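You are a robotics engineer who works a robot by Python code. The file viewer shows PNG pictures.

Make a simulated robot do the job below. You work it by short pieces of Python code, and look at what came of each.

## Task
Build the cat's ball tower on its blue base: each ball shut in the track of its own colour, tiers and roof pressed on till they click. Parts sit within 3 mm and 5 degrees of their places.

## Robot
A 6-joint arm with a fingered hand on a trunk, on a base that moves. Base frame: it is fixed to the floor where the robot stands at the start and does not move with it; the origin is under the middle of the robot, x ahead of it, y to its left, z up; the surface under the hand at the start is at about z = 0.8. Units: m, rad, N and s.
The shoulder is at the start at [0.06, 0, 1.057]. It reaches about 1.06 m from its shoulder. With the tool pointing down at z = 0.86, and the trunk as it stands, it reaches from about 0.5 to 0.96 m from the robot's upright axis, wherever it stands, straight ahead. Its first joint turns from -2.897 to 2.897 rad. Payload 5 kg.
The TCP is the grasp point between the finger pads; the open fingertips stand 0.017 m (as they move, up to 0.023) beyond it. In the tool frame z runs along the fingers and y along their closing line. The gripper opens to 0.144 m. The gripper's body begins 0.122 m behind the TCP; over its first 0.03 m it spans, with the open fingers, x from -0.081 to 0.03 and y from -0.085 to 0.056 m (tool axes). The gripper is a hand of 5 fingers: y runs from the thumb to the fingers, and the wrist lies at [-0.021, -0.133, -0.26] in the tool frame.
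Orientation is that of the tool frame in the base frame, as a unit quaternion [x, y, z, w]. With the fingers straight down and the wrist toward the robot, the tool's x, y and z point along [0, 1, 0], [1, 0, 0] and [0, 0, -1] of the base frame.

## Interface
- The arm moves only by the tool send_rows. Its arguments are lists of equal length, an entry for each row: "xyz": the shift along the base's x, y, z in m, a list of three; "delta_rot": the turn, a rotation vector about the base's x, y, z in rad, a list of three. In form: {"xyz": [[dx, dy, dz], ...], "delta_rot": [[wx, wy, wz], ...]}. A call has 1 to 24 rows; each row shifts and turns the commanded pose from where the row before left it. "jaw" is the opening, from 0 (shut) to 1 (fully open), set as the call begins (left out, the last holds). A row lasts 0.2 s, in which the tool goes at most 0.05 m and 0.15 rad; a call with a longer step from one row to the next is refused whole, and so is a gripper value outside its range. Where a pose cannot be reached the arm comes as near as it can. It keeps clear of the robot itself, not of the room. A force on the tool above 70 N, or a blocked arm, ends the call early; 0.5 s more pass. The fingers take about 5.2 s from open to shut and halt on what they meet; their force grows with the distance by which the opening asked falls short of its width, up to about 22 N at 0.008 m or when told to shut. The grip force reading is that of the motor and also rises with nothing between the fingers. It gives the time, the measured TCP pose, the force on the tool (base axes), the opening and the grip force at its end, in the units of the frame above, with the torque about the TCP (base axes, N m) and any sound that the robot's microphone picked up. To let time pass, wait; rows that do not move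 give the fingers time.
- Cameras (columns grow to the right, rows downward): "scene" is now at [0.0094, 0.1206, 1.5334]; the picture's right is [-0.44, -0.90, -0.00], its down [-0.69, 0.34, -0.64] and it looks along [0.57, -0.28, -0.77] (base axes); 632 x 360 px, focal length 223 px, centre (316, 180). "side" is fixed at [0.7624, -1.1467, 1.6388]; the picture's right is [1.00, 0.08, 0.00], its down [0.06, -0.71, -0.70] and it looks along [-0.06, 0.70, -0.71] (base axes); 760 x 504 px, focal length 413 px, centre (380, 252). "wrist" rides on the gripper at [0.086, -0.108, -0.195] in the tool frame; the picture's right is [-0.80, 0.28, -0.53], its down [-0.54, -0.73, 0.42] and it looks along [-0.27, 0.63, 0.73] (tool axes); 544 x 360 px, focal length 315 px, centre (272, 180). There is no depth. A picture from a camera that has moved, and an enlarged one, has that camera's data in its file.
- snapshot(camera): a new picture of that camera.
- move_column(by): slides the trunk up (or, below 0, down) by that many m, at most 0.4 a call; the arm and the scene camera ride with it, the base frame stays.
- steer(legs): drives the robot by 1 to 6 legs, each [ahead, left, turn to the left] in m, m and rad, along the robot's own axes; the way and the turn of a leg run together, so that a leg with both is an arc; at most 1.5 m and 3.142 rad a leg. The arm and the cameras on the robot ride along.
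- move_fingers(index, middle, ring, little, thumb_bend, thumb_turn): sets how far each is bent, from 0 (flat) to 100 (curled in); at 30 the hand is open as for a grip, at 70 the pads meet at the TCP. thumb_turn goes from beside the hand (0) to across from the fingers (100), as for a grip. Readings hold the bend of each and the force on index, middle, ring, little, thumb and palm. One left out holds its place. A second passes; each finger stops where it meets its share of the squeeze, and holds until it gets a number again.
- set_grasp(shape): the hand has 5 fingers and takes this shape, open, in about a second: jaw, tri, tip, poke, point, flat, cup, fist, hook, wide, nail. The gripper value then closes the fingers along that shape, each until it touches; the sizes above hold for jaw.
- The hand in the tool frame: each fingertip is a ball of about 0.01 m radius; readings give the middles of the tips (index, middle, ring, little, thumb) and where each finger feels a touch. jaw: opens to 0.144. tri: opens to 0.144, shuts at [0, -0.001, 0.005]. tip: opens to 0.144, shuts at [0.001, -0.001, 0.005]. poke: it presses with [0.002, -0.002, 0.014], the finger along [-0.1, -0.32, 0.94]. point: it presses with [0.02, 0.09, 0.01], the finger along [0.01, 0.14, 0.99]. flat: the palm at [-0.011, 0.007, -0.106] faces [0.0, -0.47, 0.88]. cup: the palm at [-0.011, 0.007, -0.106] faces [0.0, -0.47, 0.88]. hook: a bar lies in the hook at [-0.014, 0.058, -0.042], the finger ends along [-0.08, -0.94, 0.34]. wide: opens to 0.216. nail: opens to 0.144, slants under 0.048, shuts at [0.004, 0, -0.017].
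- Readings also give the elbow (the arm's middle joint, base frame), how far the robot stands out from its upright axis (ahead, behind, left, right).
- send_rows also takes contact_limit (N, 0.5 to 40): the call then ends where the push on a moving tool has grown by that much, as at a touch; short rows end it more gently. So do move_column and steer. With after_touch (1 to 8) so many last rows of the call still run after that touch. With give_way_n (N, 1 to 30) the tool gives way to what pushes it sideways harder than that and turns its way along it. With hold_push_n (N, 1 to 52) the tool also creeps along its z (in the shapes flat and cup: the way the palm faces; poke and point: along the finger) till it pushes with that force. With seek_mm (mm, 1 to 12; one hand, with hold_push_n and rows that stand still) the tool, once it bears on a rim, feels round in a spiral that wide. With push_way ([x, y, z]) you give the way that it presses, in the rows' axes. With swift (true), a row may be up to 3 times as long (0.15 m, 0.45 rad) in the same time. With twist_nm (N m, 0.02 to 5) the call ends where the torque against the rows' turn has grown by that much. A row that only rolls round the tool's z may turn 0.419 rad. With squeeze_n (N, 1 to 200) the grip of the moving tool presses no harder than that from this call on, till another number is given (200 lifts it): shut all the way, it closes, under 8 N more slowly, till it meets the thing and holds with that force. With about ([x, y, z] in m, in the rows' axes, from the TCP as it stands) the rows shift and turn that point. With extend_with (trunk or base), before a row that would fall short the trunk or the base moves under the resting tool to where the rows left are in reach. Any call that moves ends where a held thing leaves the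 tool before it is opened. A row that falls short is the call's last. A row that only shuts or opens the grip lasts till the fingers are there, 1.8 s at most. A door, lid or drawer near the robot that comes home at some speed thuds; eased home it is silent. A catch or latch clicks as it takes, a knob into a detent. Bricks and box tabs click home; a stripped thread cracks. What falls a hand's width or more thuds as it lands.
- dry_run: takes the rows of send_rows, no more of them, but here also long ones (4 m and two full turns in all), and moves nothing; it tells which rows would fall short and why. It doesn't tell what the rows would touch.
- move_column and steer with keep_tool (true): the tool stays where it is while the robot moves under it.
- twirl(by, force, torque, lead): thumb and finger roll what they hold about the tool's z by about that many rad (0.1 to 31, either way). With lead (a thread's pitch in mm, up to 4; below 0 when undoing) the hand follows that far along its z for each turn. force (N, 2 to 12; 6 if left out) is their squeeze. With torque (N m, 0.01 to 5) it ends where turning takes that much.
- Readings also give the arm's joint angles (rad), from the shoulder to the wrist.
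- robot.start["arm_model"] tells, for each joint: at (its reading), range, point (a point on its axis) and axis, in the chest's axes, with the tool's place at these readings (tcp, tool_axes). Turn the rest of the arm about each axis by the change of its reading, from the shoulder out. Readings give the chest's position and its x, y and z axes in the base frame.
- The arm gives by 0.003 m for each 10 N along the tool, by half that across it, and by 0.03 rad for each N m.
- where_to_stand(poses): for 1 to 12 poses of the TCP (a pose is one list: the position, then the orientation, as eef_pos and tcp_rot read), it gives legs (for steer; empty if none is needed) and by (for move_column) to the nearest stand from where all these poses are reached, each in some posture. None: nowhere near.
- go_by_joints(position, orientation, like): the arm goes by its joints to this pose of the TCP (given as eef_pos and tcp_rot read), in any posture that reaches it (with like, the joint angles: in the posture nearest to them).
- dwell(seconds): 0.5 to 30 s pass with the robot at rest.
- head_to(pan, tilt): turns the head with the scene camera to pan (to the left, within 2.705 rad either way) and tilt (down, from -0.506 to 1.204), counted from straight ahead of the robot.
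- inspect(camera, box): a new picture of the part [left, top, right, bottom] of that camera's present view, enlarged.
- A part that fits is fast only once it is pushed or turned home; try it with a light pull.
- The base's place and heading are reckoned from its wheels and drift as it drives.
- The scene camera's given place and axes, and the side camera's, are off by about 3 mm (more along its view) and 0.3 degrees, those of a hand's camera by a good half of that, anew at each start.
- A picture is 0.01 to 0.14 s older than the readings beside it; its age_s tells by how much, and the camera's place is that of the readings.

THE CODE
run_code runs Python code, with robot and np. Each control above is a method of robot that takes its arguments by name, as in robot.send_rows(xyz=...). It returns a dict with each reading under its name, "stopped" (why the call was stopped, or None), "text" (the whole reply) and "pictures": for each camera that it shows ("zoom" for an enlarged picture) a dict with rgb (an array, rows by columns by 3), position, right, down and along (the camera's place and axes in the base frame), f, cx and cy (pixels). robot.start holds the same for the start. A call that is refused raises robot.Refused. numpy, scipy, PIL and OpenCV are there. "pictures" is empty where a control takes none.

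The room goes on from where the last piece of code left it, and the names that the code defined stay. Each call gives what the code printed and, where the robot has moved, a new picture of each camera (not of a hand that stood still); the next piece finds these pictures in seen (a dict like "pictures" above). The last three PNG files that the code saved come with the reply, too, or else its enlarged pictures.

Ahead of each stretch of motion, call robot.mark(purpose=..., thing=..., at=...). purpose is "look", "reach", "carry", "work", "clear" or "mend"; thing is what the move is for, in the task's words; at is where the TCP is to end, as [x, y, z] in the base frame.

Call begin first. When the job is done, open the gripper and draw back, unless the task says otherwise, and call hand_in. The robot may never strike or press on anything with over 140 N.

Request:
begin()

```text
The code runs in /workdir/runs/start0.
clock: 0.0
eef_pos: [0.4338, -0.4459, 1.1259]
tcp_rot: [0.707, 0.707, 0.0, -0.001]
ft_force: [0.1, 0.5, 0.9]
moment: [-0.03, 0.03, -0.01]
gripper_width: 0.1438
finger_force: 0.0
shape: jaw
bend: [30.0, 30.0, 30.0, 30.0, 30.0, 97.0]
finger forces: [0.0, 0.1, 0.0, 0.0, 0.0, 0.0]
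fingertips: [[0.0094, 0.0807, 0.0053], [-0.0163, 0.0816, 0.0061], [-0.0394, 0.0824, -0.0003], [-0.0609, 0.0801, -0.0256], [0.0006, -0.0827, 0.0033]]
joint angles: [1.094, 0.209, 0.0, 1.477, 0.208, 1.415, -1.653]
elbow: [0.1114, -0.0987, 1.3962]
trunk travel left (down, up): [-0.466, 0.124]
robot x, y, heading: [-0.001, 0.004, -0.002]
stands out: [0.541, 0.319, 0.319, 0.534]
chest position: [0.0002, -0.0017, 1.0557]
chest axes: [[1.0, 0.0, -0.0004], [0.0, 1.0, 0.0008], [0.0004, -0.0008, 1.0]]
head pan, tilt: [-0.459, 0.878]
at 0 s; pictures: scene, wrist, side
```

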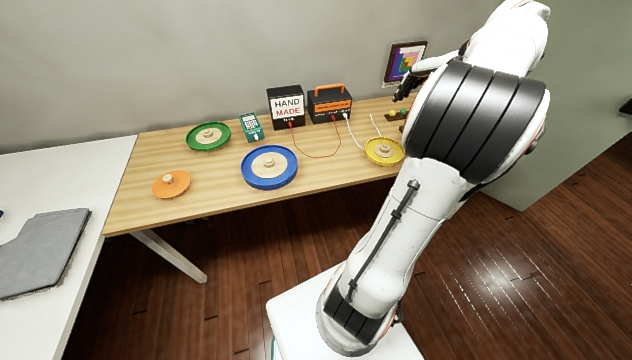

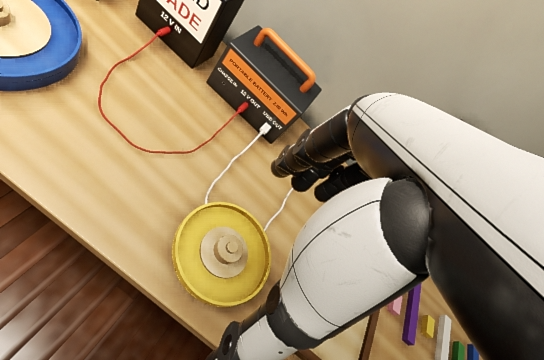

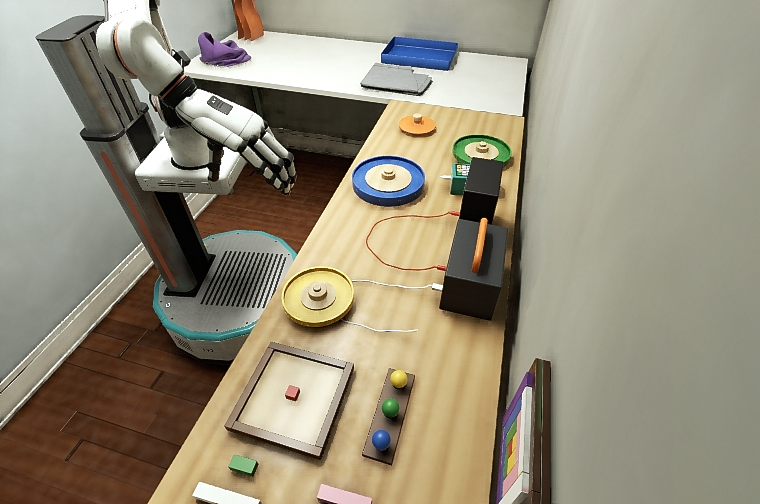

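```python
import numpy as np
from PIL import Image
print(robot.start.keys())
print(robot.start['arm_model'])
for k,p in robot.start['pictures'].items():
    print(k,{a:b for a,b in p.items() if a!='rgb'})
Z={}
def zoom(cam,box,name):
    r=robot.inspect(camera=cam,box=box)
    p=r['pictures']['zoom']; Z[name]=p
    Image.fromarray(p['rgb']).save(name+'.png')
    print(name,p['rgb'].shape,{a:b for a,b in p.items() if a!='rgb'})
    return p
zoom('side',[335,140,445,220],'s_blue')
zoom('side',[265,255,375,335],'s_yel')
zoom('side',[385,100,525,190],'s_gr')
```

```text
dict_keys(['stopped', 'text', 'clock', 'eef_pos', 'tcp_rot', 'ft_force', 'moment', 'gripper_width', 'finger_force', 'shape', 'bend', 'finger forces', 'fingertips', 'joint angles', 'elbow', 'trunk travel left (down, up)', 'robot x, y, heading', 'stands out', 'chest position', 'chest axes', 'head pan, tilt', 'pictures', 'arm_model'])
{'at': [1.09485, 0.20926, 0.0, 1.47655, 0.20717, 1.41599, -1.65283], 'range': [[-2.86234, 2.86234], [-1.46608, 2.05949], [0.0, 0.0], [0.03491, 2.56563], [-2.86234, 2.86234], [-2.86234, 2.86234], [-3.00197, 3.00197]], 'point': [[0.0597, 0.0007, -0.1714], [0.0596, 0.0009, 0.0003], [0.0696, -0.0186, 0.1041], [0.1107, -0.0982, 0.3382], [0.1725, -0.2181, 0.3622], [0.2995, -0.4645, 0.3304], [0.3416, -0.4645, 0.2745]], 'axis': [[0.0004, -0.0008, -1.0], [0.8888, 0.4582, 0.0], [0.0, 0.0, 0.0], [0.8888, 0.4582, 0.0], [0.4552, -0.8831, -0.1138], [0.9902, -0.0714, 0.12], [0.6018, -0.001, -0.7986]], 'slides': [False, False, False, False, False, False, False], 'tcp': [0.4328, -0.4434, 0.0702], 'tool_axes': [[0.0005, 1.0, -0.0009], [1.0, -0.0005, 0.0], [0.0, -0.0009, -1.0]]}
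scene {'position': array([0.0094, 0.1206, 1.5334]), 'right': array([-4.428e-01, -8.966e-01, -6.000e-04]), 'down': array([-0.6897,  0.341 , -0.6387]), 'along': array([ 0.5729, -0.2824, -0.7694]), 'f': 223.2, 'cx': 316.0, 'cy': 180.0, 'age_s': 0.039}
wrist {'position': array([ 0.3255, -0.3595,  1.3206]), 'right': array([ 0.2827, -0.7971,  0.5336]), 'down': array([-0.7258, -0.5415, -0.4244]), 'along': array([ 0.6272, -0.2674, -0.7315]), 'f': 315.0, 'cx': 272.0, 'cy': 180.0, 'age_s': 0.027}
side {'position': array([ 0.7624, -1.1467,  1.6388]), 'right': array([0.9969, 0.0792, 0.    ]), 'down': array([ 0.0564, -0.7097, -0.7022]), 'along': array([-0.0556,  0.7   , -0.712 ]), 'f': 412.7, 'cx': 380.0, 'cy': 252.0, 'age_s': 0.117}
s_blue (504, 760, 3) {'position': array([ 0.7624, -1.1467,  1.6388]), 'right': array([0.9969, 0.0792, 0.    ]), 'down': array([ 0.0564, -0.7097, -0.7022]), 'along': array([-0.0556,  0.7   , -0.712 ]), 'f': 2600.1, 'cx': 317.0, 'cy': 705.6, 'age_s': 0.117}
s_yel (504, 760, 3) {'position': array([ 0.7624, -1.1467,  1.6388]), 'right': array([0.9969, 0.0792, 0.    ]), 'down': array([ 0.0564, -0.7097, -0.7022]), 'along': array([-0.0556,  0.7   , -0.712 ]), 'f': 2600.1, 'cx': 758.0, 'cy': -18.9, 'age_s': 0.117}
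s_gr (504, 760, 3) {'position': array([ 0.7624, -1.1467,  1.6388]), 'right': array([0.9969, 0.0792, 0.    ]), 'down': array([ 0.0564, -0.7097, -0.7022]), 'along': array([-0.0556,  0.7   , -0.712 ]), 'f': 2240.4, 'cx': -27.1, 'cy': 832.9, 'age_s': 0.117}
at 0 s; pictures: s_blue.png, s_yel.png, s_gr.png
```

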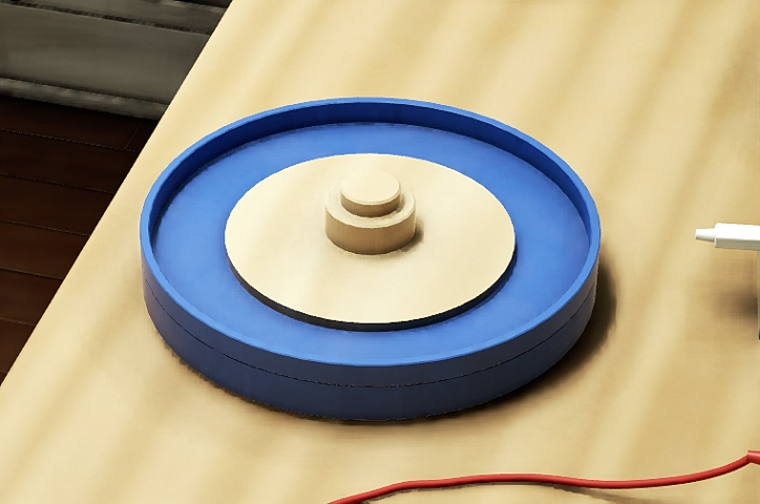

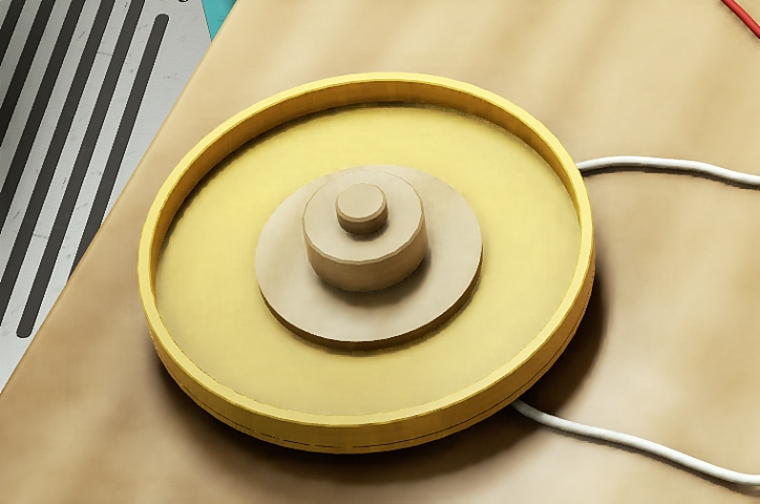

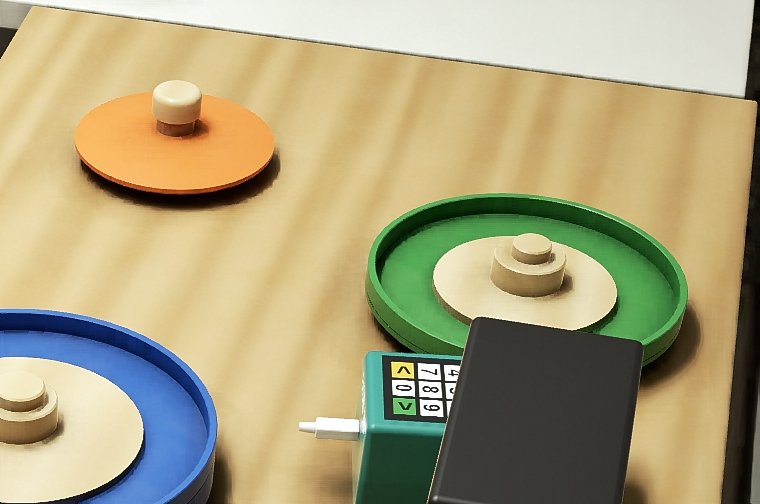

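```python
zoom('scene',[220,135,325,195],'c_blue')
zoom('scene',[158,108,263,168],'c_gr')
zoom('scene',[120,155,225,215],'c_roof')
```

```text
c_blue (360, 632, 3) {'position': array([0.0094, 0.1206, 1.5334]), 'right': array([-4.428e-01, -8.966e-01, -6.000e-04]), 'down': array([-0.6897,  0.341 , -0.6387]), 'along': array([ 0.5729, -0.2824, -0.7694]), 'f': 1338.9, 'cx': 577.0, 'cy': 270.0, 'age_s': 0.039}
c_gr (360, 632, 3) {'position': array([0.0094, 0.1206, 1.5334]), 'right': array([-4.428e-01, -8.966e-01, -6.000e-04]), 'down': array([-0.6897,  0.341 , -0.6387]), 'along': array([ 0.5729, -0.2824, -0.7694]), 'f': 1338.9, 'cx': 949.0, 'cy': 432.0, 'age_s': 0.039}
c_roof (360, 632, 3) {'position': array([0.0094, 0.1206, 1.5334]), 'right': array([-4.428e-01, -8.966e-01, -6.000e-04]), 'down': array([-0.6897,  0.341 , -0.6387]), 'along': array([ 0.5729, -0.2824, -0.7694]), 'f': 1338.9, 'cx': 1177.0, 'cy': 150.0, 'age_s': 0.039}
at 0 s; pictures: c_blue.png, c_gr.png, c_roof.png
```

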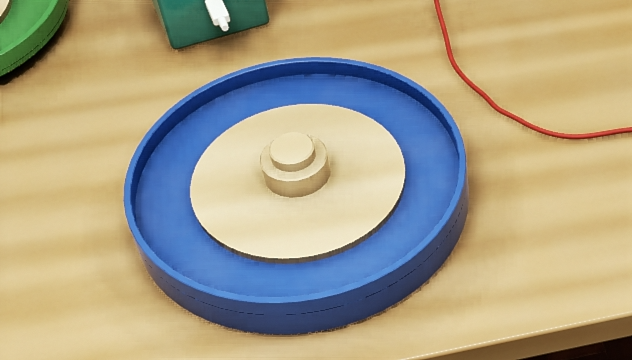

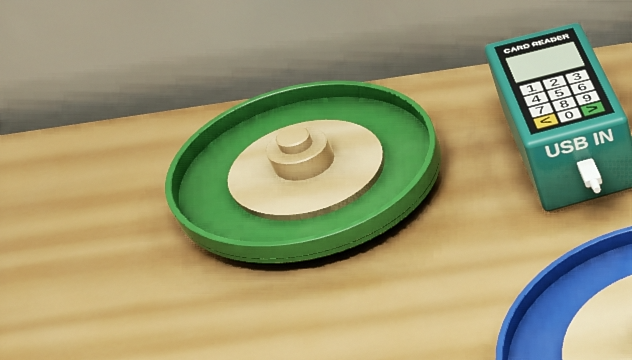

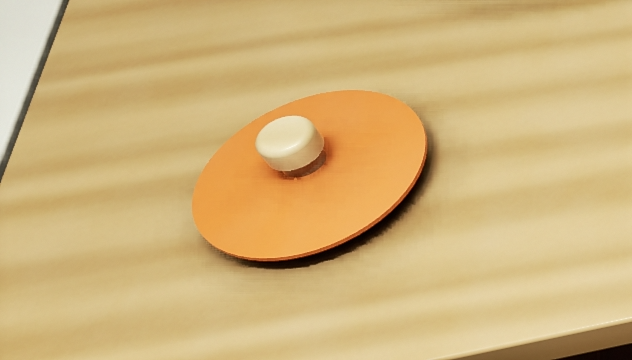

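```python
zoom('scene',[335,100,440,170],'c_yel')
zoom('side',[330,360,456,470],'s_balls')
zoom('wrist',[150,190,300,320],'w_yel')
```

```text
c_yel (360, 632, 3) {'position': array([0.0094, 0.1206, 1.5334]), 'right': array([-4.428e-01, -8.966e-01, -6.000e-04]), 'down': array([-0.6897,  0.341 , -0.6387]), 'along': array([ 0.5729, -0.2824, -0.7694]), 'f': 1147.7, 'cx': -51.7, 'cy': 411.4, 'age_s': 0.039}
s_balls (504, 760, 3) {'position': array([ 0.7624, -1.1467,  1.6388]), 'right': array([0.9969, 0.0792, 0.    ]), 'down': array([ 0.0564, -0.7097, -0.7022]), 'along': array([-0.0556,  0.7   , -0.712 ]), 'f': 1891.0, 'cx': 320.4, 'cy': -494.8, 'age_s': 0.117}
w_yel (360, 544, 3) {'position': array([ 0.3255, -0.3595,  1.3206]), 'right': array([ 0.2827, -0.7971,  0.5336]), 'down': array([-0.7258, -0.5415, -0.4244]), 'along': array([ 0.6272, -0.2674, -0.7315]), 'f': 872.2, 'cx': 402.2, 'cy': -27.7, 'age_s': 0.027}
at 0 s; pictures: c_yel.png, s_balls.png, w_yel.png
```

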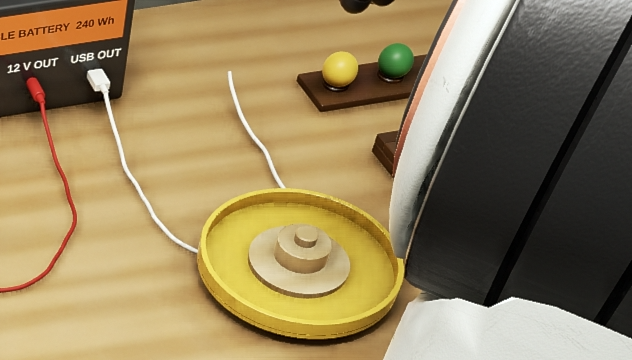

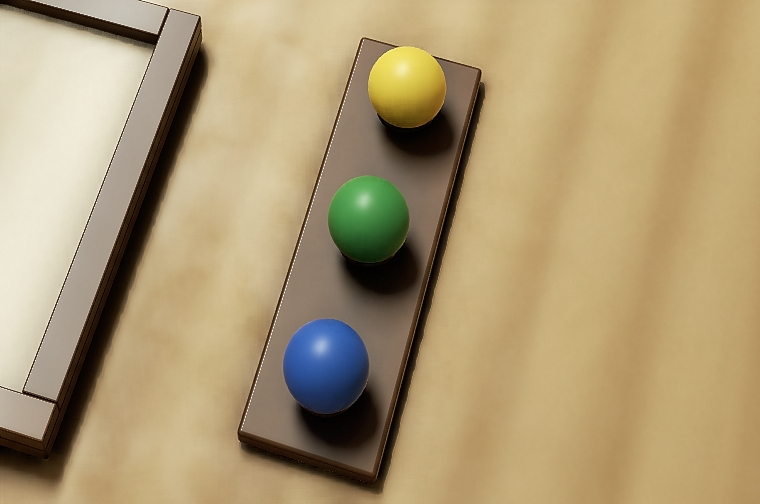

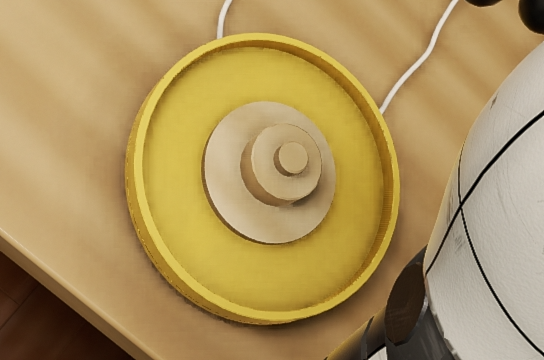

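```python
import cv2
from scipy.optimize import least_squares
from scipy.spatial.transform import Rotation as Rot
def ray(p,u,v):
    d=np.array(p['along'])+np.array(p['right'])*(u-p['cx'])/p['f']+np.array(p['down'])*(v-p['cy'])/p['f']
    return np.array(p['position']),d/np.linalg.norm(d)
def tri(*obs):
    A=np.zeros((3,3));b=np.zeros(3);rs=[]
    for p,u,v in obs:
        o,d=ray(p,u,v);M=np.eye(3)-np.outer(d,d);A+=M;b+=M@o;rs.append((o,M))
    X=np.linalg.solve(A,b)
    return X,[round(float(np.linalg.norm(M@(X-o))),4) for o,M in rs]
def proj(p,X):
    X=np.atleast_2d(X)-np.array(p['position'])
    z=X@np.array(p['along'])
    return np.stack([p['cx']+p['f']*(X@np.array(p['right']))/z,p['cy']+p['f']*(X@np.array(p['down']))/z],-1)
def onz(p,u,v,z):
    o,d=ray(p,u,v);return o+d*(z-o[2])/d[2]
np.set_printoptions(precision=4,suppress=True)
print('blue',tri((Z['s_blue'],370.5,186),(Z['c_blue'],292,148)))
print('green',tri((Z['s_gr'],532,243),(Z['c_gr'],292,135)))
print('roof',tri((Z['s_gr'],177,91),(Z['c_roof'],288,135)))
print('yel',tri((Z['s_yel'],361,201),(Z['c_yel'],306,234),(Z['w_yel'],293,157)))
print('yball',tri((Z['s_balls'],407,87),(Z['c_yel'],340,69)))
print('gball',tri((Z['s_balls'],369,219),(Z['c_yel'],396,61)))
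zoom('side',[375,160,405,185],'s_bluehub')
zoom('side',[466,135,498,158],'s_grhub')
zoom('side',[395,108,440,140],'s_roof')
```

```text
blue (array([0.6998, 0.0041, 0.8597]), [0.001, 0.001])
green (array([1.0298, 0.2086, 0.8526]), [0.0018, 0.0018])
roof (array([0.7895, 0.3963, 0.8537]), [0.0001, 0.0001])
yel (array([ 0.5571, -0.5062,  0.8523]), [0.0017, 0.0035, 0.0022])
yball (array([ 0.7711, -0.7209,  0.8278]), [0.0027, 0.0027])
gball (array([ 0.7572, -0.7846,  0.8273]), [0.0025, 0.0025])
s_bluehub (504, 760, 3) {'position': array([ 0.7624, -1.1467,  1.6388]), 'right': array([0.9969, 0.0792, 0.    ]), 'down': array([ 0.0564, -0.7097, -0.7022]), 'along': array([-0.0556,  0.7   , -0.712 ]), 'f': 6603.3, 'cx': 220.0, 'cy': 1524.0, 'age_s': 0.117}
s_grhub (504, 760, 3) {'position': array([ 0.7624, -1.1467,  1.6388]), 'right': array([0.9969, 0.0792, 0.    ]), 'down': array([ 0.0564, -0.7097, -0.7022]), 'along': array([-0.0556,  0.7   , -0.712 ]), 'f': 6603.3, 'cx': -1252.0, 'cy': 1940.0, 'age_s': 0.117}
s_roof (504, 760, 3) {'position': array([ 0.7624, -1.1467,  1.6388]), 'right': array([0.9969, 0.0792, 0.    ]), 'down': array([ 0.0564, -0.7097, -0.7022]), 'along': array([-0.0556,  0.7   , -0.712 ]), 'f': 6500.2, 'cx': -210.6, 'cy': 2268.0, 'age_s': 0.117}
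at 0 s; pictures: s_bluehub.png, s_grhub.png, s_roof.png
```

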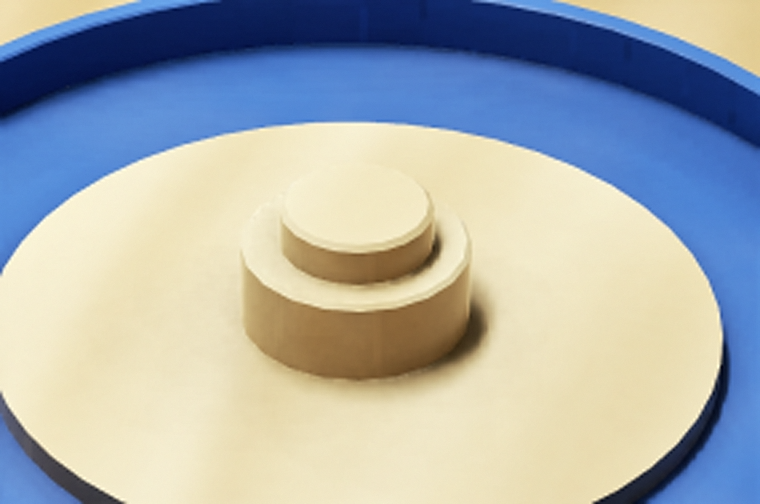

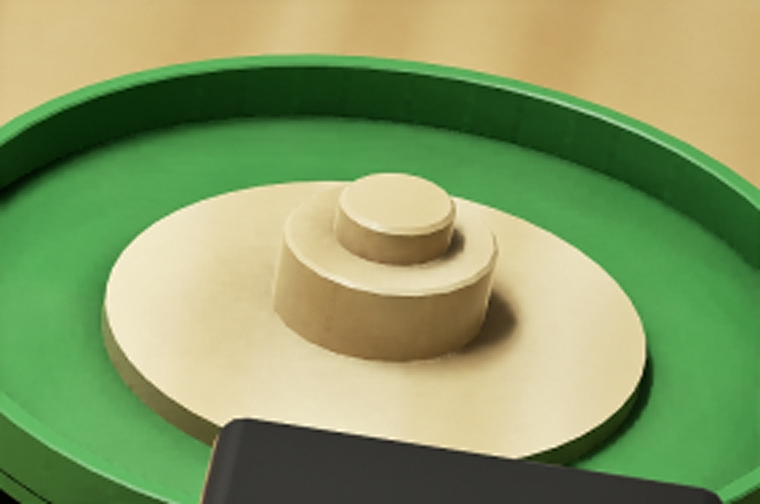

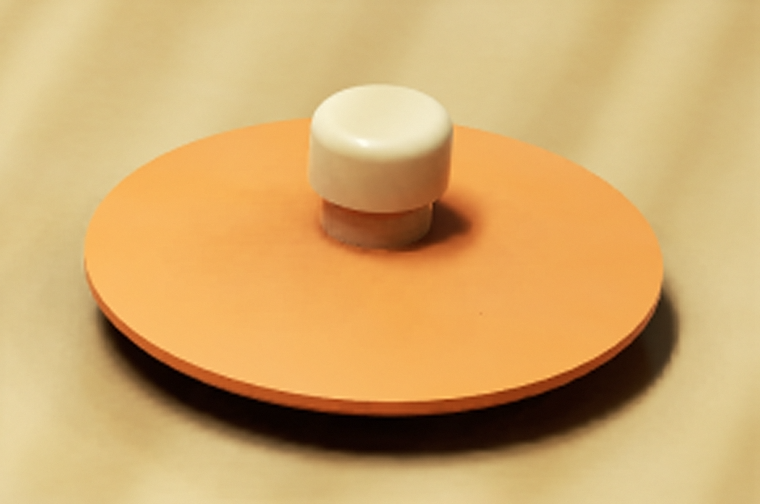

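```python
def circ_from_pts(p,pts,cxy):
    # circle coaxial with cxy : fit r,z
    def f(q):
        return [np.linalg.norm(onz(p,u,v,q[1])[:2]-cxy)-q[0] for u,v in pts]
    s=least_squares(f,[0.05,0.83]);return s.x,np.abs(s.fun).max()
def axis_for(p,u,v,z): return onz(p,u,v,z)[:2]
p=Z['s_bluehub'];c=axis_for(p,357.5,207,0.8597);print('blue',c)
print('peg',circ_from_pts(p,[(281,210),(434,210),(357,252),(357,164)],c))
print('pegbot',circ_from_pts(p,[(282,240),(433,240),(357,283)],c))
print('hub',circ_from_pts(p,[(241,245),(472,245),(357,311)],c))
print('hubbot',circ_from_pts(p,[(244,312),(470,312),(357,379)],c))
p=Z['s_blue']
print('disc',circ_from_pts(p,[(225,235),(515,235),(370,153),(370,323)],c))
print('rim',circ_from_pts(p,[(140,228),(601,228),(370,97),(370,366)],c))
print('bot',circ_from_pts(p,[(145,290),(597,285),(370,421)],c))
p=Z['s_grhub'];c=axis_for(p,396,203,0.8526);print('green',c)
print('peg',circ_from_pts(p,[(338,204),(456,209),(396,236),(396,173)],c))
print('pegbot',circ_from_pts(p,[(335,232),(453,237),(394,264)],c))
print('hub',circ_from_pts(p,[(283,232),(498,242),(390,296)],c))
print('hubbot',circ_from_pts(p,[(274,298),(490,308),(385,360)],c))
print('disc',circ_from_pts(p,[(106,300),(647,340),(330,181),(210,418),(530,457)],c))
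p=Z['s_gr']
print('rim',circ_from_pts(p,[(368,263),(688,292),(500,193),(460,350),(645,343)],c))
p=Z['s_yel'];c=axis_for(p,361,201,0.8523);print('yel',c)
print('peg',circ_from_pts(p,[(336,203),(386,202),(361,183),(361,221)],c))
print('pegbot',circ_from_pts(p,[(337,215),(387,215),(362,235)],c))
print('hub',circ_from_pts(p,[(302,216),(424,213),(363,167),(363,264)],c))
print('hubbot',circ_from_pts(p,[(306,245),(427,243),(367,291)],c))
print('disc',circ_from_pts(p,[(256,255),(482,248),(370,164),(370,342)],c))
print('rim',circ_from_pts(p,[(138,265),(595,235),(385,72),(360,426)],c))
p=Z['s_roof'];c=axis_for(p,382,115,0.8537);print('roof',c)
print('knob',circ_from_pts(p,[(310,125),(454,127),(382,84)],c))
print('knobbot',circ_from_pts(p,[(309,175),(451,178),(380,212)],c))
print('neckbot',circ_from_pts(p,[(320,222),(433,222),(377,249)],c))
print('disc',circ_from_pts(p,[(85,255),(664,268),(375,402),(300,119),(460,124)],c))
```

```text
blue [0.6996 0.0019]
peg (array([0.0304, 0.8401]), np.float64(0.018008637981906803))
pegbot (array([0.0896, 0.7872]), np.float64(0.012083704092847272))
hub (array([0.1087, 0.7713]), np.float64(0.019191023227630638))
hubbot (array([0.0236, 0.8336]), np.float64(0.0002906839760585256))
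disc (array([0.0772, 0.8297]), np.float64(0.00020569014086990745))
rim (array([0.1221, 0.837 ]), np.float64(0.00012128866434961416))
bot (array([0.1219, 0.8018]), np.float64(0.0006512184134451621))
green [1.0283 0.2048]
peg (array([0.0135, 0.8523]), np.float64(0.0004167339840045695))
pegbot (array([0.0134, 0.8453]), np.float64(0.000892590770223977))
hub (array([0.0242, 0.8434]), np.float64(0.000512053970009526))
hubbot (array([0.0246, 0.8275]), np.float64(0.0013607661853371998))
disc (array([0.0609, 0.8225]), np.float64(0.0011667142073885778))
rim (array([0.1061, 0.8295]), np.float64(0.002144293998794941))
yel [ 0.5554 -0.5065]
peg (array([0.0098, 0.8518]), np.float64(6.445674783121802e-05))
pegbot (array([0.0464, 0.7856]), np.float64(0.007889955495092832))
hub (array([0.0244, 0.8439]), np.float64(0.0005219661743044619))
hubbot (array([0.0242, 0.8265]), np.float64(0.0006468684408505246))
disc (array([0.0454, 0.8215]), np.float64(0.0003144898403003027))
rim (array([0.0902, 0.829 ]), np.float64(0.00041830397431424915))
roof [0.7896 0.3964]
knob (array([0.0185, 0.8527]), np.float64(7.079649006179467e-05))
knobbot (array([0.018 , 0.8369]), np.float64(0.0006136328140994296))
neckbot (array([0.0145, 0.8249]), np.float64(0.00047041637283294115))
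disc (array([0.0741, 0.8157]), np.float64(0.0005661785012864434))
at 0 s; pictures: none, as the robot has not moved
```

```python
S0=robot.start['pictures']
sc,sd=S0['scene'],S0['side']
for uv in [(104,235),(250,206),(390,176)]: print('front edge',onz(sc,*uv,0.8))
for uv in [(390,101),(298,255),(150,502)]: print('front edge side',onz(sd,*uv,0.8))
for uv in [(524,117),(503,340)]: print('back edge side',onz(sd,*uv,0.8))
print('blue ball',onz(Z['s_balls'],326,366,0.8275),'g',onz(Z['s_balls'],369,219,0.8275),'y',onz(Z['s_balls'],407,87,0.8275))
def Rdown(yaw,tilt=0):
    R0=np.array([[0,1,0],[1,0,0],[0,0,-1.]]).T
    return Rot.from_euler('z',yaw)*Rot.from_euler('y',-tilt)*Rot.from_matrix(R0)
def pose(x,y,z,yaw,tilt=0): return [x,y,z]+list(Rdown(np.radians(yaw),np.radians(tilt)).as_quat())
P=[pose(0.743,-0.848,0.833,-52),pose(0.743,-0.848,0.95,-52),pose(1.03,0.206,0.843,22),pose(1.03,0.206,0.95,22),pose(0.7,0.003,0.89,15),pose(0.7,0.003,1.02,15),pose(0.556,-0.506,0.843,-45),pose(0.79,0.396,0.85,40),pose(0.72,-0.09,0.846,15)]
r=robot.where_to_stand(poses=P);print(r['text'])
zoom('side',[20,0,340,380],'s_robot')
zoom('scene',[220,75,360,155],'c_obst')
```

```text
front edge [0.6615 0.6378 0.8   ]
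front edge [0.5514 0.1401 0.8   ]
front edge [ 0.4335 -0.446   0.8   ]
front edge side [0.6664 0.6257 0.8   ]
front edge side [ 0.4662 -0.3523  0.8   ]
front edge side [ 0.3369 -0.9801  0.8   ]
back edge side [1.2386 0.5225 0.8   ]
back edge side [ 1.0092 -0.5897  0.8   ]
blue ball [ 0.7412 -0.8501  0.8275] g [ 0.7552 -0.7862  0.8275] y [ 0.7689 -0.7225  0.8275]
legs: [[0.225, -0.15, 0.0]]
by: 0.1
s_robot (504, 760, 3) {'position': array([ 0.7624, -1.1467,  1.6388]), 'right': array([0.9969, 0.0792, 0.    ]), 'down': array([ 0.0564, -0.7097, -0.7022]), 'along': array([-0.0556,  0.7   , -0.712 ]), 'f': 547.4, 'cx': 504.0, 'cy': 334.2, 'age_s': 0.117}
c_obst (360, 632, 3) {'position': array([0.0094, 0.1206, 1.5334]), 'right': array([-0.4428, -0.8966, -0.0006]), 'down': array([-0.6897,  0.341 , -0.6387]), 'along': array([ 0.5729, -0.2824, -0.7694]), 'f': 1004.2, 'cx': 433.0, 'cy': 472.5, 'age_s': 0.039}
at 0 s; pictures: scene, wrist, side, s_robot.png, c_obst.png
```

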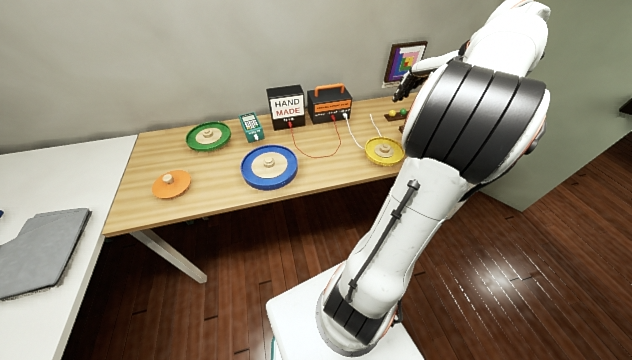

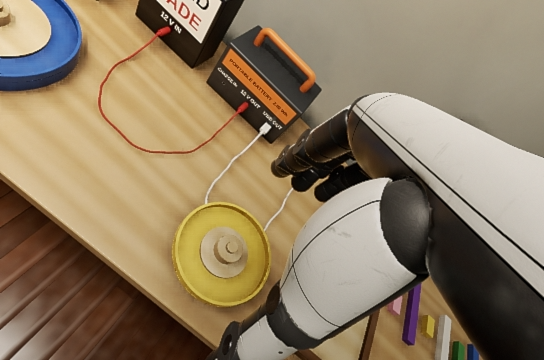

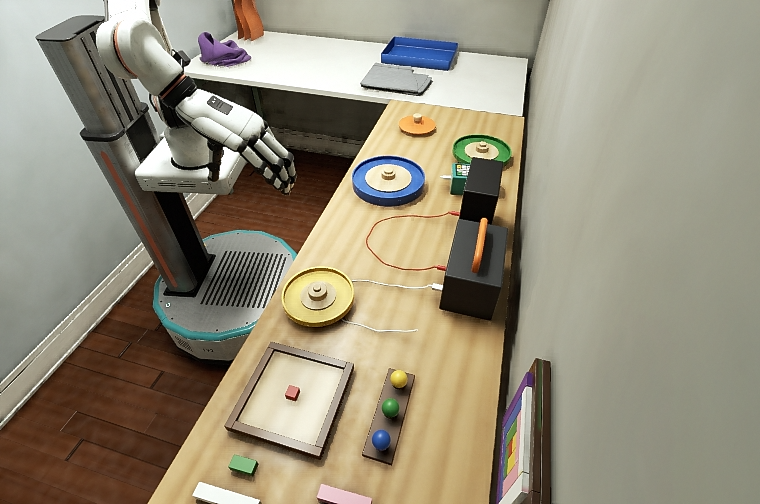

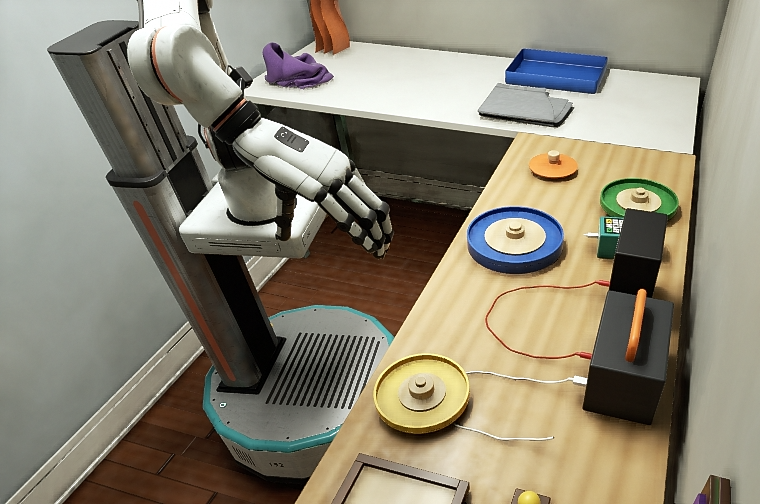

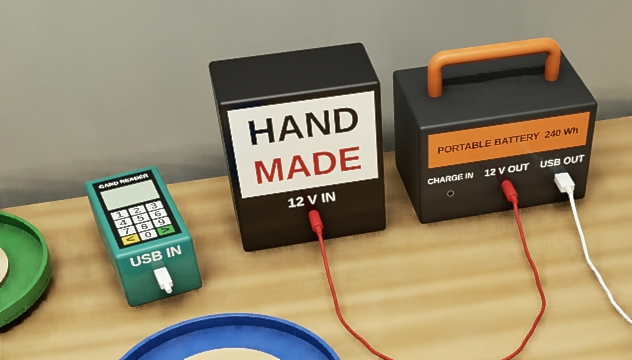

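```python
AM=robot.start['arm_model']
q0=np.array(AM['at']);PT=np.array(AM['point']);AX=np.array(AM['axis']);RG=np.array(AM['range'])
T0=np.array(AM['tcp']);R0m=np.array(AM['tool_axes']).T
JI=[0,1,3,4,5,6]
def fk(q,allp=False):
    R=np.eye(3);t=np.zeros(3);pts=[]
    for i in range(7):
        pts.append(R@PT[i]+t)
        if i==2: continue
        Ri=Rot.from_rotvec(AX[i]/np.linalg.norm(AX[i])*(q[i]-q0[i])).as_matrix()
        t=R@(PT[i]-Ri@PT[i])+t;R=R@Ri
    if allp: return R@T0+t,R@R0m,np.array(pts)
    return R@T0+t,R@R0m
def ik(pos,rot,chest,head=0,qi=None):
    Rc=Rot.from_euler('z',head)
    pl=Rc.inv().apply(np.array(pos)-chest);Rl=(Rc.inv()*rot)
    qi=q0.copy() if qi is None else qi.copy()
    qi[0]=-np.arctan2(pl[1],pl[0]-0.06)
    def f(x):
        q=np.zeros(7);q[JI]=x;p,R=fk(q)
        return np.r_[p-pl,0.3*(Rot.from_matrix(R)*Rl.inv()).as_rotvec()]
    s=least_squares(f,np.clip(qi[JI],RG[JI,0]+1e-3,RG[JI,1]-1e-3),bounds=(RG[JI,0],RG[JI,1]))
    q=np.zeros(7);q[JI]=s.x
    return q,np.linalg.norm(s.fun)
tg={'bball':(0.742,-0.849,0.833),'yball':(0.77,-0.722,0.833),'green':(1.03,0.206,0.843),'greenup':(1.03,0.206,0.95),'base':(0.7,0.003,0.894),'baseup':(0.7,0.003,1.03),'track':(0.72,-0.09,0.846),'yel':(0.556,-0.506,0.843),'roof':(0.79,0.396,0.85)}
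for ch in [(0.2,-0.15,1.0557),(0.225,-0.15,1.0557),(0.2,-0.15,1.1557)]:
    print(ch)
    for k,v in tg.items():
        yaw=np.arctan2(v[1]-ch[1],v[0]-ch[0]-0.06)
        q,e=ik(v,Rdown(yaw),np.array(ch))
        print('  ',k,round(np.degrees(yaw)),q[JI].round(2),round(e,4))
# platform corners
print('plat',tri((sc,405,322),(sd,231,193)), onz(sc,266,303,0.88),onz(sc,338,265,0.88),onz(sd,231,186,0.88),onz(sd,137,177,0.88))
o=Z['c_obst'];s=Z['s_robot']
print('sign top',tri((o,218,104),(s,625,210)),tri((o,379,82),(s,615,256)))
print('batt top',tri((o,420,127),(s,607,291)),tri((o,598,102),(s,592,366)))
print('reader',onz(o,127,306,0.8),onz(o,203,286,0.8),tri((o,113,259),(Z['s_gr'],365,353)))
```

```text
(0.2, -0.15, 1.0557)
   bball -55 [ 1.    1.02  0.93 -0.13  0.63 -0.22] 0.0
   yball -48 [ 0.88  0.75  1.4  -0.04  0.39 -0.18] 0.0
   green 25 [-0.4   1.    0.94 -0.13  0.65 -0.22] 0.0
   greenup 25 [-0.4   0.92  0.82 -0.2   0.88 -0.28] 0.0
   base 19 [-0.27 -0.08  2.42  0.21  0.19 -0.35] 0.0
   baseup 19 [-0.27 -0.29  2.24 -0.08  0.63 -0.28] 0.0
   track 7 [-0.06  0.03  2.45  1.35  0.05 -1.42] 0.0
   yel -50 [ 0.94  0.04  2.46  1.58  0.05 -1.65] 0.0
   roof 46 [-0.76  0.71  1.43 -0.04  0.41 -0.19] 0.0
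(0.225, -0.15, 1.0557)
   bball -57 [ 1.02  0.96  1.03 -0.11  0.58 -0.21] 0.0
   yball -50 [ 0.9   0.71  1.48 -0.02  0.36 -0.18] 0.0
   green 26 [-0.41  0.92  1.09 -0.1   0.57 -0.21] 0.0
   greenup 26 [-0.41  0.82  0.99 -0.18  0.8  -0.26] 0.0
   base 20 [-0.28 -0.14  2.48  0.23  0.19 -0.38] 0.0
   baseup 20 [-0.28 -0.36  2.3  -0.08  0.65 -0.29] 0.0
   track 8 [-0.06 -0.03  2.53  1.56  0.05 -1.64] 0.0
   yel -53 [ 0.99  0.    2.5   1.73  0.05 -1.81] 0.0
   roof 47 [-0.79  0.67  1.5  -0.02  0.38 -0.19] 0.0
(0.2, -0.15, 1.1557)
   bball -55 [ 1.    1.16  0.92 -0.08  0.48 -0.19] 0.0
   yball -48 [ 0.88  0.92  1.39  0.06  0.22 -0.19] 0.0
   green 25 [-0.4   1.14  0.94 -0.08  0.49 -0.19] 0.0
   greenup 25 [-0.4   0.99  0.94 -0.13  0.66 -0.22] 0.0
   base 19 [-0.27  0.19  2.46 -0.22 -0.18  0.26] 0.0
   baseup 19 [-0.27 -0.15  2.38  0.08  0.31 -0.28] 0.0
   track 7 [-0.06  0.33  2.45 -0.06 -0.34  0.17] 0.0
   yel -50 [ 0.94  0.34  2.45 -0.04 -0.35  0.16] 0.0
   roof 46 [-0.77  0.87  1.43  0.05  0.23 -0.19] 0.0
plat (array([ 0.076 , -0.1004,  0.798 ]), [0.1012, 0.1012]) [0.1796 0.1826 0.88  ] [ 0.1814 -0.0348  0.88  ] [ 0.2252 -0.1536  0.88  ] [-0.0853 -0.1309  0.88  ]
sign top (array([ 0.9453, -0.1007,  0.9851]), [0.0043, 0.0043]) (array([ 0.9139, -0.2659,  0.984 ]), [0.0043, 0.0043])
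batt top (array([ 0.9033, -0.3072,  0.9274]), [0.0036, 0.0036]) (array([ 0.8653, -0.5106,  0.9268]), [0.0011, 0.0011])
reader [0.9185 0.0479 0.8   ] [ 0.9139 -0.0376  0.8   ] (array([0.9109, 0.047 , 0.867 ]), [0.0025, 0.0025])
at 0 s; pictures: none, as the robot has not moved
```

```python
def show(r,keys=('stopped','clock','eef_pos','tcp_rot','ft_force','moment','gripper_width','finger forces','fingertips','joint angles')):
    for k in keys: print(k,r.get(k))
robot.mark(purpose='reach',thing='blue ball',at=[0.742,-0.849,0.836])
r=robot.steer(legs=[[0.214,-0.124,-0.2]]);print(r['text'])
r=robot.set_grasp(shape='tri');print(r['text'])
last=r
```

```text
clock: 1.8
eef_pos: [0.5242, -0.6641, 1.1272]
tcp_rot: [0.775, 0.632, 0.0, -0.001]
ft_force: [-0.5, 0.2, 0.8]
moment: [-0.03, -0.05, -0.03]
gripper_width: 0.1438
finger_force: 0.0
shape: jaw
bend: [30.0, 30.0, 30.0, 30.0, 30.0, 97.0]
finger forces: [0.1, 0.0, 0.0, 0.0, 0.0, 0.0]
fingertips: [[0.0094, 0.0807, 0.0053], [-0.0163, 0.0816, 0.0061], [-0.0394, 0.0824, -0.0003], [-0.0609, 0.0801, -0.0256], [0.0006, -0.0827, 0.0033]]
joint angles: [1.094, 0.208, 0.0, 1.477, 0.206, 1.419, -1.653]
elbow: [0.277, -0.2599, 1.3938]
trunk travel left (down, up): [-0.466, 0.124]
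robot x, y, heading: [0.1894, -0.1385, -0.198]
stands out: [0.541, 0.319, 0.319, 0.533]
chest position: [0.1918, -0.1421, 1.0579]
chest axes: [[0.9793, -0.2024, 0.0001], [0.2024, 0.9793, 0.0005], [-0.0002, -0.0005, 1.0]]
head pan, tilt: [-0.459, 0.878]
clock: 2.7
eef_pos: [0.5269, -0.6659, 1.1271]
tcp_rot: [0.775, 0.632, -0.001, 0.0]
ft_force: [-0.3, -0.2, 0.1]
moment: [-0.01, -0.01, -0.04]
gripper_width: 0.1422
finger_force: 0.1
shape: tri
bend: [31.0, 30.0, 94.0, 93.0, 31.0, 97.0]
finger forces: [0.0, 0.0, 0.0, 0.0, 0.1, 0.1]
fingertips: [[0.0113, 0.081, 0.0045], [-0.0128, 0.0821, 0.006], [-0.0367, -0.0099, -0.0753], [-0.0523, -0.0137, -0.0816], [0.0006, -0.0827, 0.0033]]
joint angles: [1.094, 0.208, 0.0, 1.477, 0.206, 1.415, -1.651]
elbow: [0.277, -0.2599, 1.3938]
trunk travel left (down, up): [-0.466, 0.124]
robot x, y, heading: [0.1896, -0.1387, -0.198]
stands out: [0.541, 0.319, 0.319, 0.534]
chest position: [0.1923, -0.1426, 1.0578]
chest axes: [[0.9794, -0.202, -0.0003], [0.202, 0.9794, 0.0008], [0.0002, -0.0009, 1.0]]
head pan, tilt: [-0.459, 0.878]
at 3 s; pictures: scene, wrist, side
```

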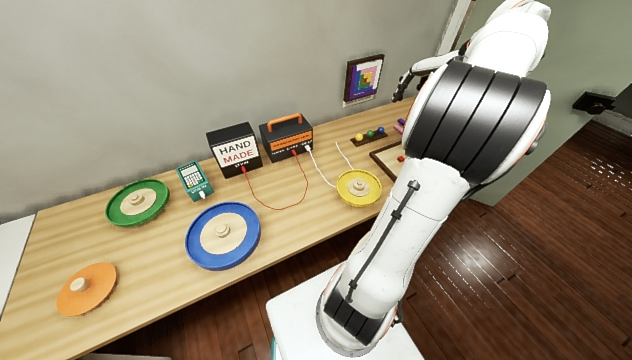

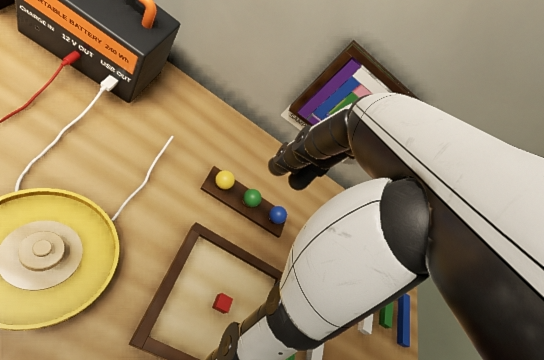

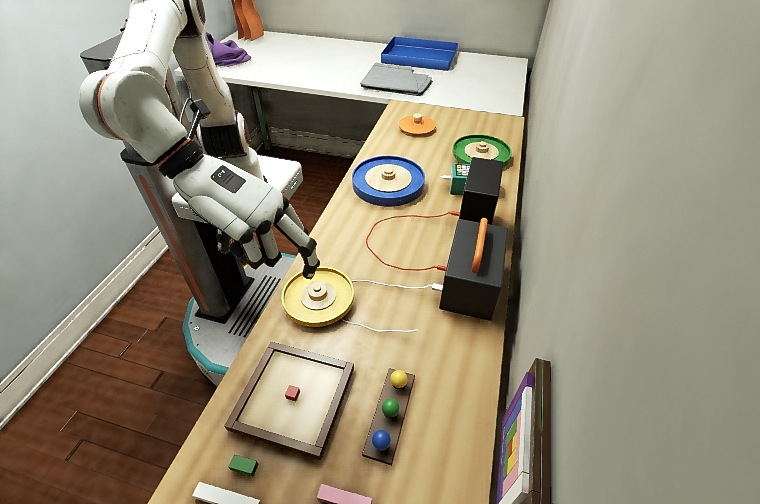

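```python
from scipy.ndimage import map_coordinates, gaussian_filter
def zoom(cam,box,name,save=True):
    r=robot.inspect(camera=cam,box=[int(round(b)) for b in box])
    p=r['pictures']['zoom']; Z[name]=p
    p['eef']=r.get('eef_pos');p['rot']=r.get('tcp_rot')
    if save: Image.fromarray(p['rgb']).save(name+'.png')
    return p
SZ={'scene':(632,360),'side':(760,504),'wrist':(544,360)}
def zoomat(cam,X,rad,name,save=True):
    p=robot.snapshot(camera=cam)['pictures'][cam]
    X=np.array(X,float)
    a=np.linspace(0,2*np.pi,24)
    uv=proj(p,np.r_[X+rad*np.c_[np.cos(a),np.sin(a),0*a],[X+[0,0,min(rad,0.03)],X-[0,0,min(rad,0.03)]]])
    W,H=SZ[cam]
    box=[max(0,uv[:,0].min()),max(0,uv[:,1].min()),min(W,uv[:,0].max()),min(H,uv[:,1].max())]
    return zoom(cam,box,name,save)
HUE={'blue':(100,125),'green':(45,85),'yellow':(21,35),'orange':(5,18)}
def cmask(p,col,smin=110):
    h=cv2.cvtColor(np.ascontiguousarray(p['rgb']),cv2.COLOR_RGB2HSV)
    return ((h[...,0]>=HUE[col][0])&(h[...,0]<=HUE[col][1])&(h[...,1]>smin)&(h[...,2]>35)).astype(np.uint8)
def snap(p,uv,nrm,w,sig=1.0):
    im=gaussian_filter(p['rgb'].astype(float),(sig,sig,0))
    t=np.arange(-w,w+.01,0.25)
    P=uv[:,None,:]+t[None,:,None]*nrm[:,None,:]
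    V=np.stack([map_coordinates(im[...,c],[P[...,1]-0.5,P[...,0]-0.5],order=3,mode='nearest') for c in range(3)],-1)
    g=np.linalg.norm(np.gradient(V,axis=1),axis=-1)*4
    i=g.argmax(1)
    H,W=im.shape[:2]
    ok=(i>0)&(i<len(t)-1)&(uv[:,0]>3)&(uv[:,0]<W-3)&(uv[:,1]>3)&(uv[:,1]<H-3)
    return P[np.arange(len(uv)),i],g.max(1),ok
def conefit(p,pts,d0,a0):
    D=np.array([ray(p,*q)[1] for q in pts])
    e1=np.cross(d0,[0,0,1]);e1/=np.linalg.norm(e1);e2=np.cross(d0,e1)
    def dd(x): d=d0+x[0]*e1+x[1]*e2;return d/np.linalg.norm(d)
    s=least_squares(lambda x:(np.arccos(D@dd(x))-x[2])*p['f'],[0,0,a0],loss='cauchy',f_scale=0.7,x_scale=1e-3)
    return dd(s.x),s.x[2]
def conepts(p,d,a,n=90):
    e1=np.cross(d,[0,0,1]);e1/=np.linalg.norm(e1);e2=np.cross(d,e1);t=np.linspace(0,2*np.pi,n,endpoint=False)
    return proj(p,np.array(p['position'])+d+np.tan(a)*(np.outer(np.cos(t),e1)+np.outer(np.sin(t),e2)))
def normals(uv):
    t=np.roll(uv,-1,0)-np.roll(uv,1,0);t/=np.linalg.norm(t,axis=1)[:,None];return np.c_[t[:,1],-t[:,0]]
def ballfit(p,col,X,vis=None):
    m=cmask(p,col,130 if col=='yellow' else 90)
    m=cv2.morphologyEx(m,cv2.MORPH_OPEN,np.ones((5,5),np.uint8))
    cs,_=cv2.findContours(m,cv2.RETR_EXTERNAL,cv2.CHAIN_APPROX_NONE)
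    g=proj(p,X)[0];a=0.018/np.linalg.norm(X-p['position'])
    cs=[c for c in cs if cv2.contourArea(c)>0.25*np.pi*(a*p['f'])**2]
    c=min(cs,key=lambda c:np.linalg.norm(c[:,0].mean(0)-g))[:,0]+0.5
    d,a=conefit(p,c,ray(p,*c.mean(0))[1],a)
    for w in (5,3):
        uv=conepts(p,d,a);q,gm,ok=snap(p,uv,normals(uv),w);d,a=conefit(p,q[ok],d,a)
    if vis is not None:
        for u,v in conepts(p,d,a,40): cv2.circle(vis,(int(u),int(v)),1,(255,0,255),-1)
    uv=proj(p,p['position']+d)[0]
    return (p,uv[0],uv[1]),a
B={'blue':np.array([0.742,-0.849,0.8275]),'green':np.array([0.756,-0.785,0.8275]),'yellow':np.array([0.77,-0.722,0.8275])}
PC={'blue':np.array([0.7,0.003,0.83]),'green':np.array([1.03,0.206,0.825]),'yellow':np.array([0.556,-0.506,0.825]),'roof':np.array([0.79,0.396,0.825])}
for k,rad in (('blue',0.15),('green',0.14),('yellow',0.12),('roof',0.11)): zoomat('scene',PC[k],rad,'c1_'+k,False)
zoomat('wrist',PC['yellow'],0.11,'w1_yellow',False)
zoomat('scene',B['green'],0.12,'c1_balls',False);zoomat('wrist',B['green'],0.11,'w1_balls',False)
V={k:Z[k]['rgb'].copy() for k in('c1_balls','w1_balls','s_balls')}
OB={}
for col in B:
    OB[col]={}
    for k in V:
        ob,a=ballfit(Z[k],col,B[col],V[k]);OB[col][k]=ob
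        X=onz(*ob,0.8275);print(col,k,X,'dia',round(2*np.sin(a)*np.linalg.norm(X-Z[k]['position']),4))
for k in V: Image.fromarray(V[k]).save(k+'_v.png')
print(Z['w1_balls']['eef'])
```

```text
blue c1_balls [ 0.7444 -0.8441  0.8275] dia 0.0357
blue w1_balls [ 0.7385 -0.8447  0.8275] dia 0.0357
blue s_balls [ 0.7413 -0.8501  0.8275] dia 0.0359
green c1_balls [ 0.7578 -0.7806  0.8275] dia 0.0358
green w1_balls [ 0.7522 -0.7813  0.8275] dia 0.0357
green s_balls [ 0.7551 -0.7864  0.8275] dia 0.0358
yellow c1_balls [ 0.7714 -0.7172  0.8275] dia 0.0359
yellow w1_balls [ 0.7659 -0.7179  0.8275] dia 0.0359
yellow s_balls [ 0.769  -0.7225  0.8275] dia 0.0362
None
at 3 s; pictures: c1_balls_v.png, w1_balls_v.png, s_balls_v.png
```

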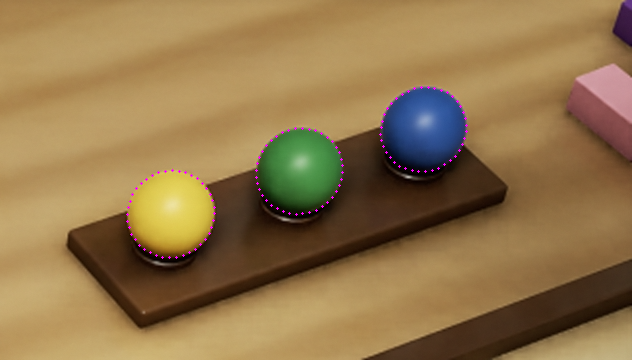

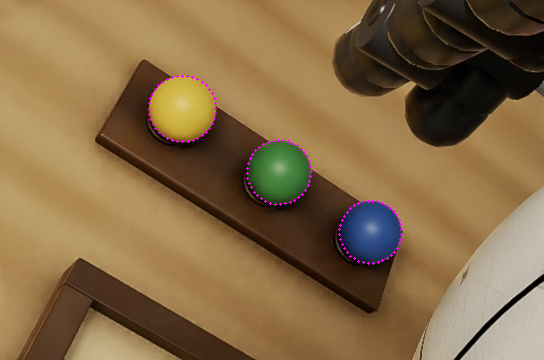

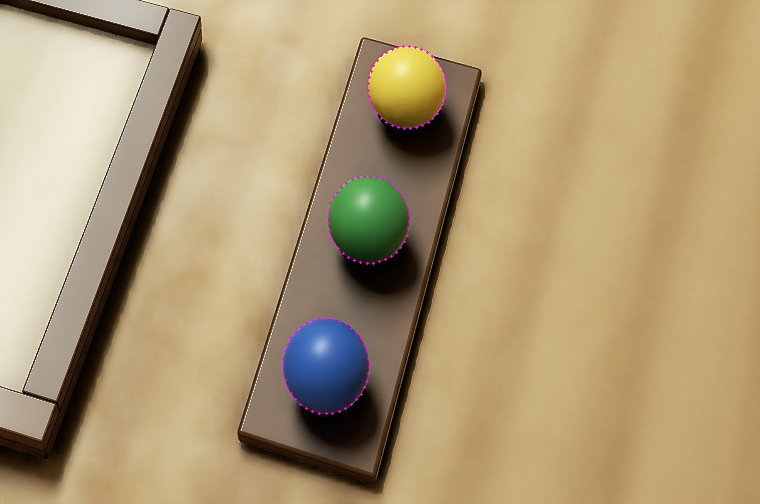

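```python
from scipy.spatial.transform import Slerp
def cur(): return np.array(last['eef_pos'],float),Rot.from_quat(last['tcp_rot'])
def plan(wps,R1=None,step=0.045,rstep=0.13,nmin=2,rfrac=(0,1),blend=0.06,start=None):
    p0,R0=cur() if start is None else start
    R1=R0 if R1 is None else R1
    W=[p0]+[np.array(w,float) for w in wps]
    pts=[W[0]]
    for i in range(1,len(W)-1):
        a,b,c=W[i-1],W[i],W[i+1]
        la,lc=np.linalg.norm(a-b),np.linalg.norm(c-b)
        A=b+(a-b)/la*min(blend,la*(0.6 if i==1 else 0.5));C=b+(c-b)/lc*min(blend,lc*(0.6 if i==len(W)-2 else 0.5))
        for t in np.linspace(0,1,12): pts.append((1-t)**2*A+2*t*(1-t)*b+t*t*C)
    pts.append(W[-1]);pts=np.array(pts)
    s=np.r_[0,np.cumsum(np.linalg.norm(np.diff(pts,axis=0),axis=1))];L=max(s[-1],1e-9)
    rv=(R1*R0.inv()).as_rotvec()
    for n in range(nmin,200):
        v=np.minimum(1,np.minimum((np.arange(n)+0.8)/3,(n-np.arange(n)-0.2)/3));u=np.r_[0,np.cumsum(v)]/v.sum()
        P=np.stack([np.interp(u*L,s,pts[:,k]) for k in range(3)],1)
        w=np.clip((u-rfrac[0])/(rfrac[1]-rfrac[0]),0,1)
        dx=np.diff(P,axis=0);dr=np.outer(np.diff(w),rv)
        if np.linalg.norm(dx,axis=1).max()<=step and np.linalg.norm(dr,axis=1).max()<=rstep: break
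    return dx,dr
def check(dx,dr,every=3):
    p,R=cur();ch=np.array(last['chest position']);ax=np.array(last['chest axes'])[0];h=np.arctan2(ax[1],ax[0]);q=np.array(last['joint angles'])
    for i,(a,b) in enumerate(zip(dx,dr)):
        p=p+a;R=Rot.from_rotvec(b)*R
        q,e=ik(p,R,ch,h,q)
        if i%every==0 or i==len(dx)-1 or e>1e-3: print(i,p,q[JI].round(2),round(e,4))
def run(dx,dr,**kw):
    global last
    n=len(dx);k=int(np.ceil(n/24));m=int(np.ceil(n/k))
    for i in range(0,n,m):
        r=robot.send_rows(xyz=np.array(dx[i:i+m]).tolist(),delta_rot=np.array(dr[i:i+m]).tolist(),**kw);last=r
        if r['stopped']: break
    return r
def tips():
    p,R=cur();return p+R.apply(np.array(last['fingertips']))[[0,1,4]]
RB=Rdown(np.radians(-40))
dx,dr=plan([[0.735,-0.84,0.97],[0.740,-0.845,0.895]],RB,blend=0.1)
check(dx,dr)
print(robot.dry_run(xyz=dx.tolist(),delta_rot=dr.tolist())['text'])
robot.mark(purpose='reach',thing='blue ball',at=[0.740,-0.845,0.836])
r=run(dx,dr,jaw=0.42);print(r['text'])
zoomat('wrist',B['green']*0.6+B['blue']*0.4,0.1,'w2_balls')
```

```text
0 [ 0.5347 -0.6724  1.1212] [ 1.08  0.23  1.46  0.21  1.39 -1.62] 0.0
3 [ 0.6089 -0.7345  1.0652] [ 0.98  0.44  1.31  0.23  1.16 -1.35] 0.0
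6 [ 0.6959 -0.8073  0.9971] [ 0.88  0.76  0.98  0.15  1.02 -1.  ] 0.0
9 [ 0.7392 -0.8442  0.9067] [ 0.83  0.99  0.81  0.08  0.88 -0.74] 0.0
10 [ 0.74  -0.845  0.895] [ 0.83  1.    0.82  0.08  0.85 -0.72] 0.0
every row is in reach
fingertips at the last pose, as now bent (base frame): [[0.809, -0.886, 0.891], [0.793, -0.906, 0.89], [0.708, -0.864, 0.971], [0.695, -0.875, 0.977], [0.675, -0.79, 0.893]]
clock: 6.1
eef_pos: [0.7367, -0.8427, 0.894]
tcp_rot: [0.906, 0.424, 0.003, 0.0]
ft_force: [0.9, -0.9, -0.8]
moment: [-0.03, -0.01, -0.02]
gripper_width: 0.0613
finger_force: 0.0
shape: tri
bend: [53.0, 53.0, 95.0, 96.0, 53.0, 100.0]
finger forces: [0.0, 0.0, 0.0, 0.0, 0.1, 0.0]
fingertips: [[0.0123, 0.0412, 0.0056], [-0.012, 0.041, 0.0055], [-0.035, -0.0097, -0.0793], [-0.0517, -0.0119, -0.088], [-0.0005, -0.0417, 0.0041]]
joint angles: [0.831, 0.972, 0.0, 0.86, 0.099, 0.831, -0.73]
elbow: [0.4085, -0.4235, 1.2244]
joints allow a turn about the tool's z of: [1.222, -0.349]
trunk travel left (down, up): [-0.466, 0.124]
robot x, y, heading: [0.1895, -0.1386, -0.198]
stands out: [0.756, 0.319, 0.319, 0.671]
chest position: [0.1927, -0.1428, 1.0568]
chest axes: [[0.9794, -0.202, -0.0012], [0.202, 0.9794, 0.0013], [0.0009, -0.0015, 1.0]]
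head pan, tilt: [-0.459, 0.878]
at 6 s; pictures: scene, wrist, side, w2_balls.png
```

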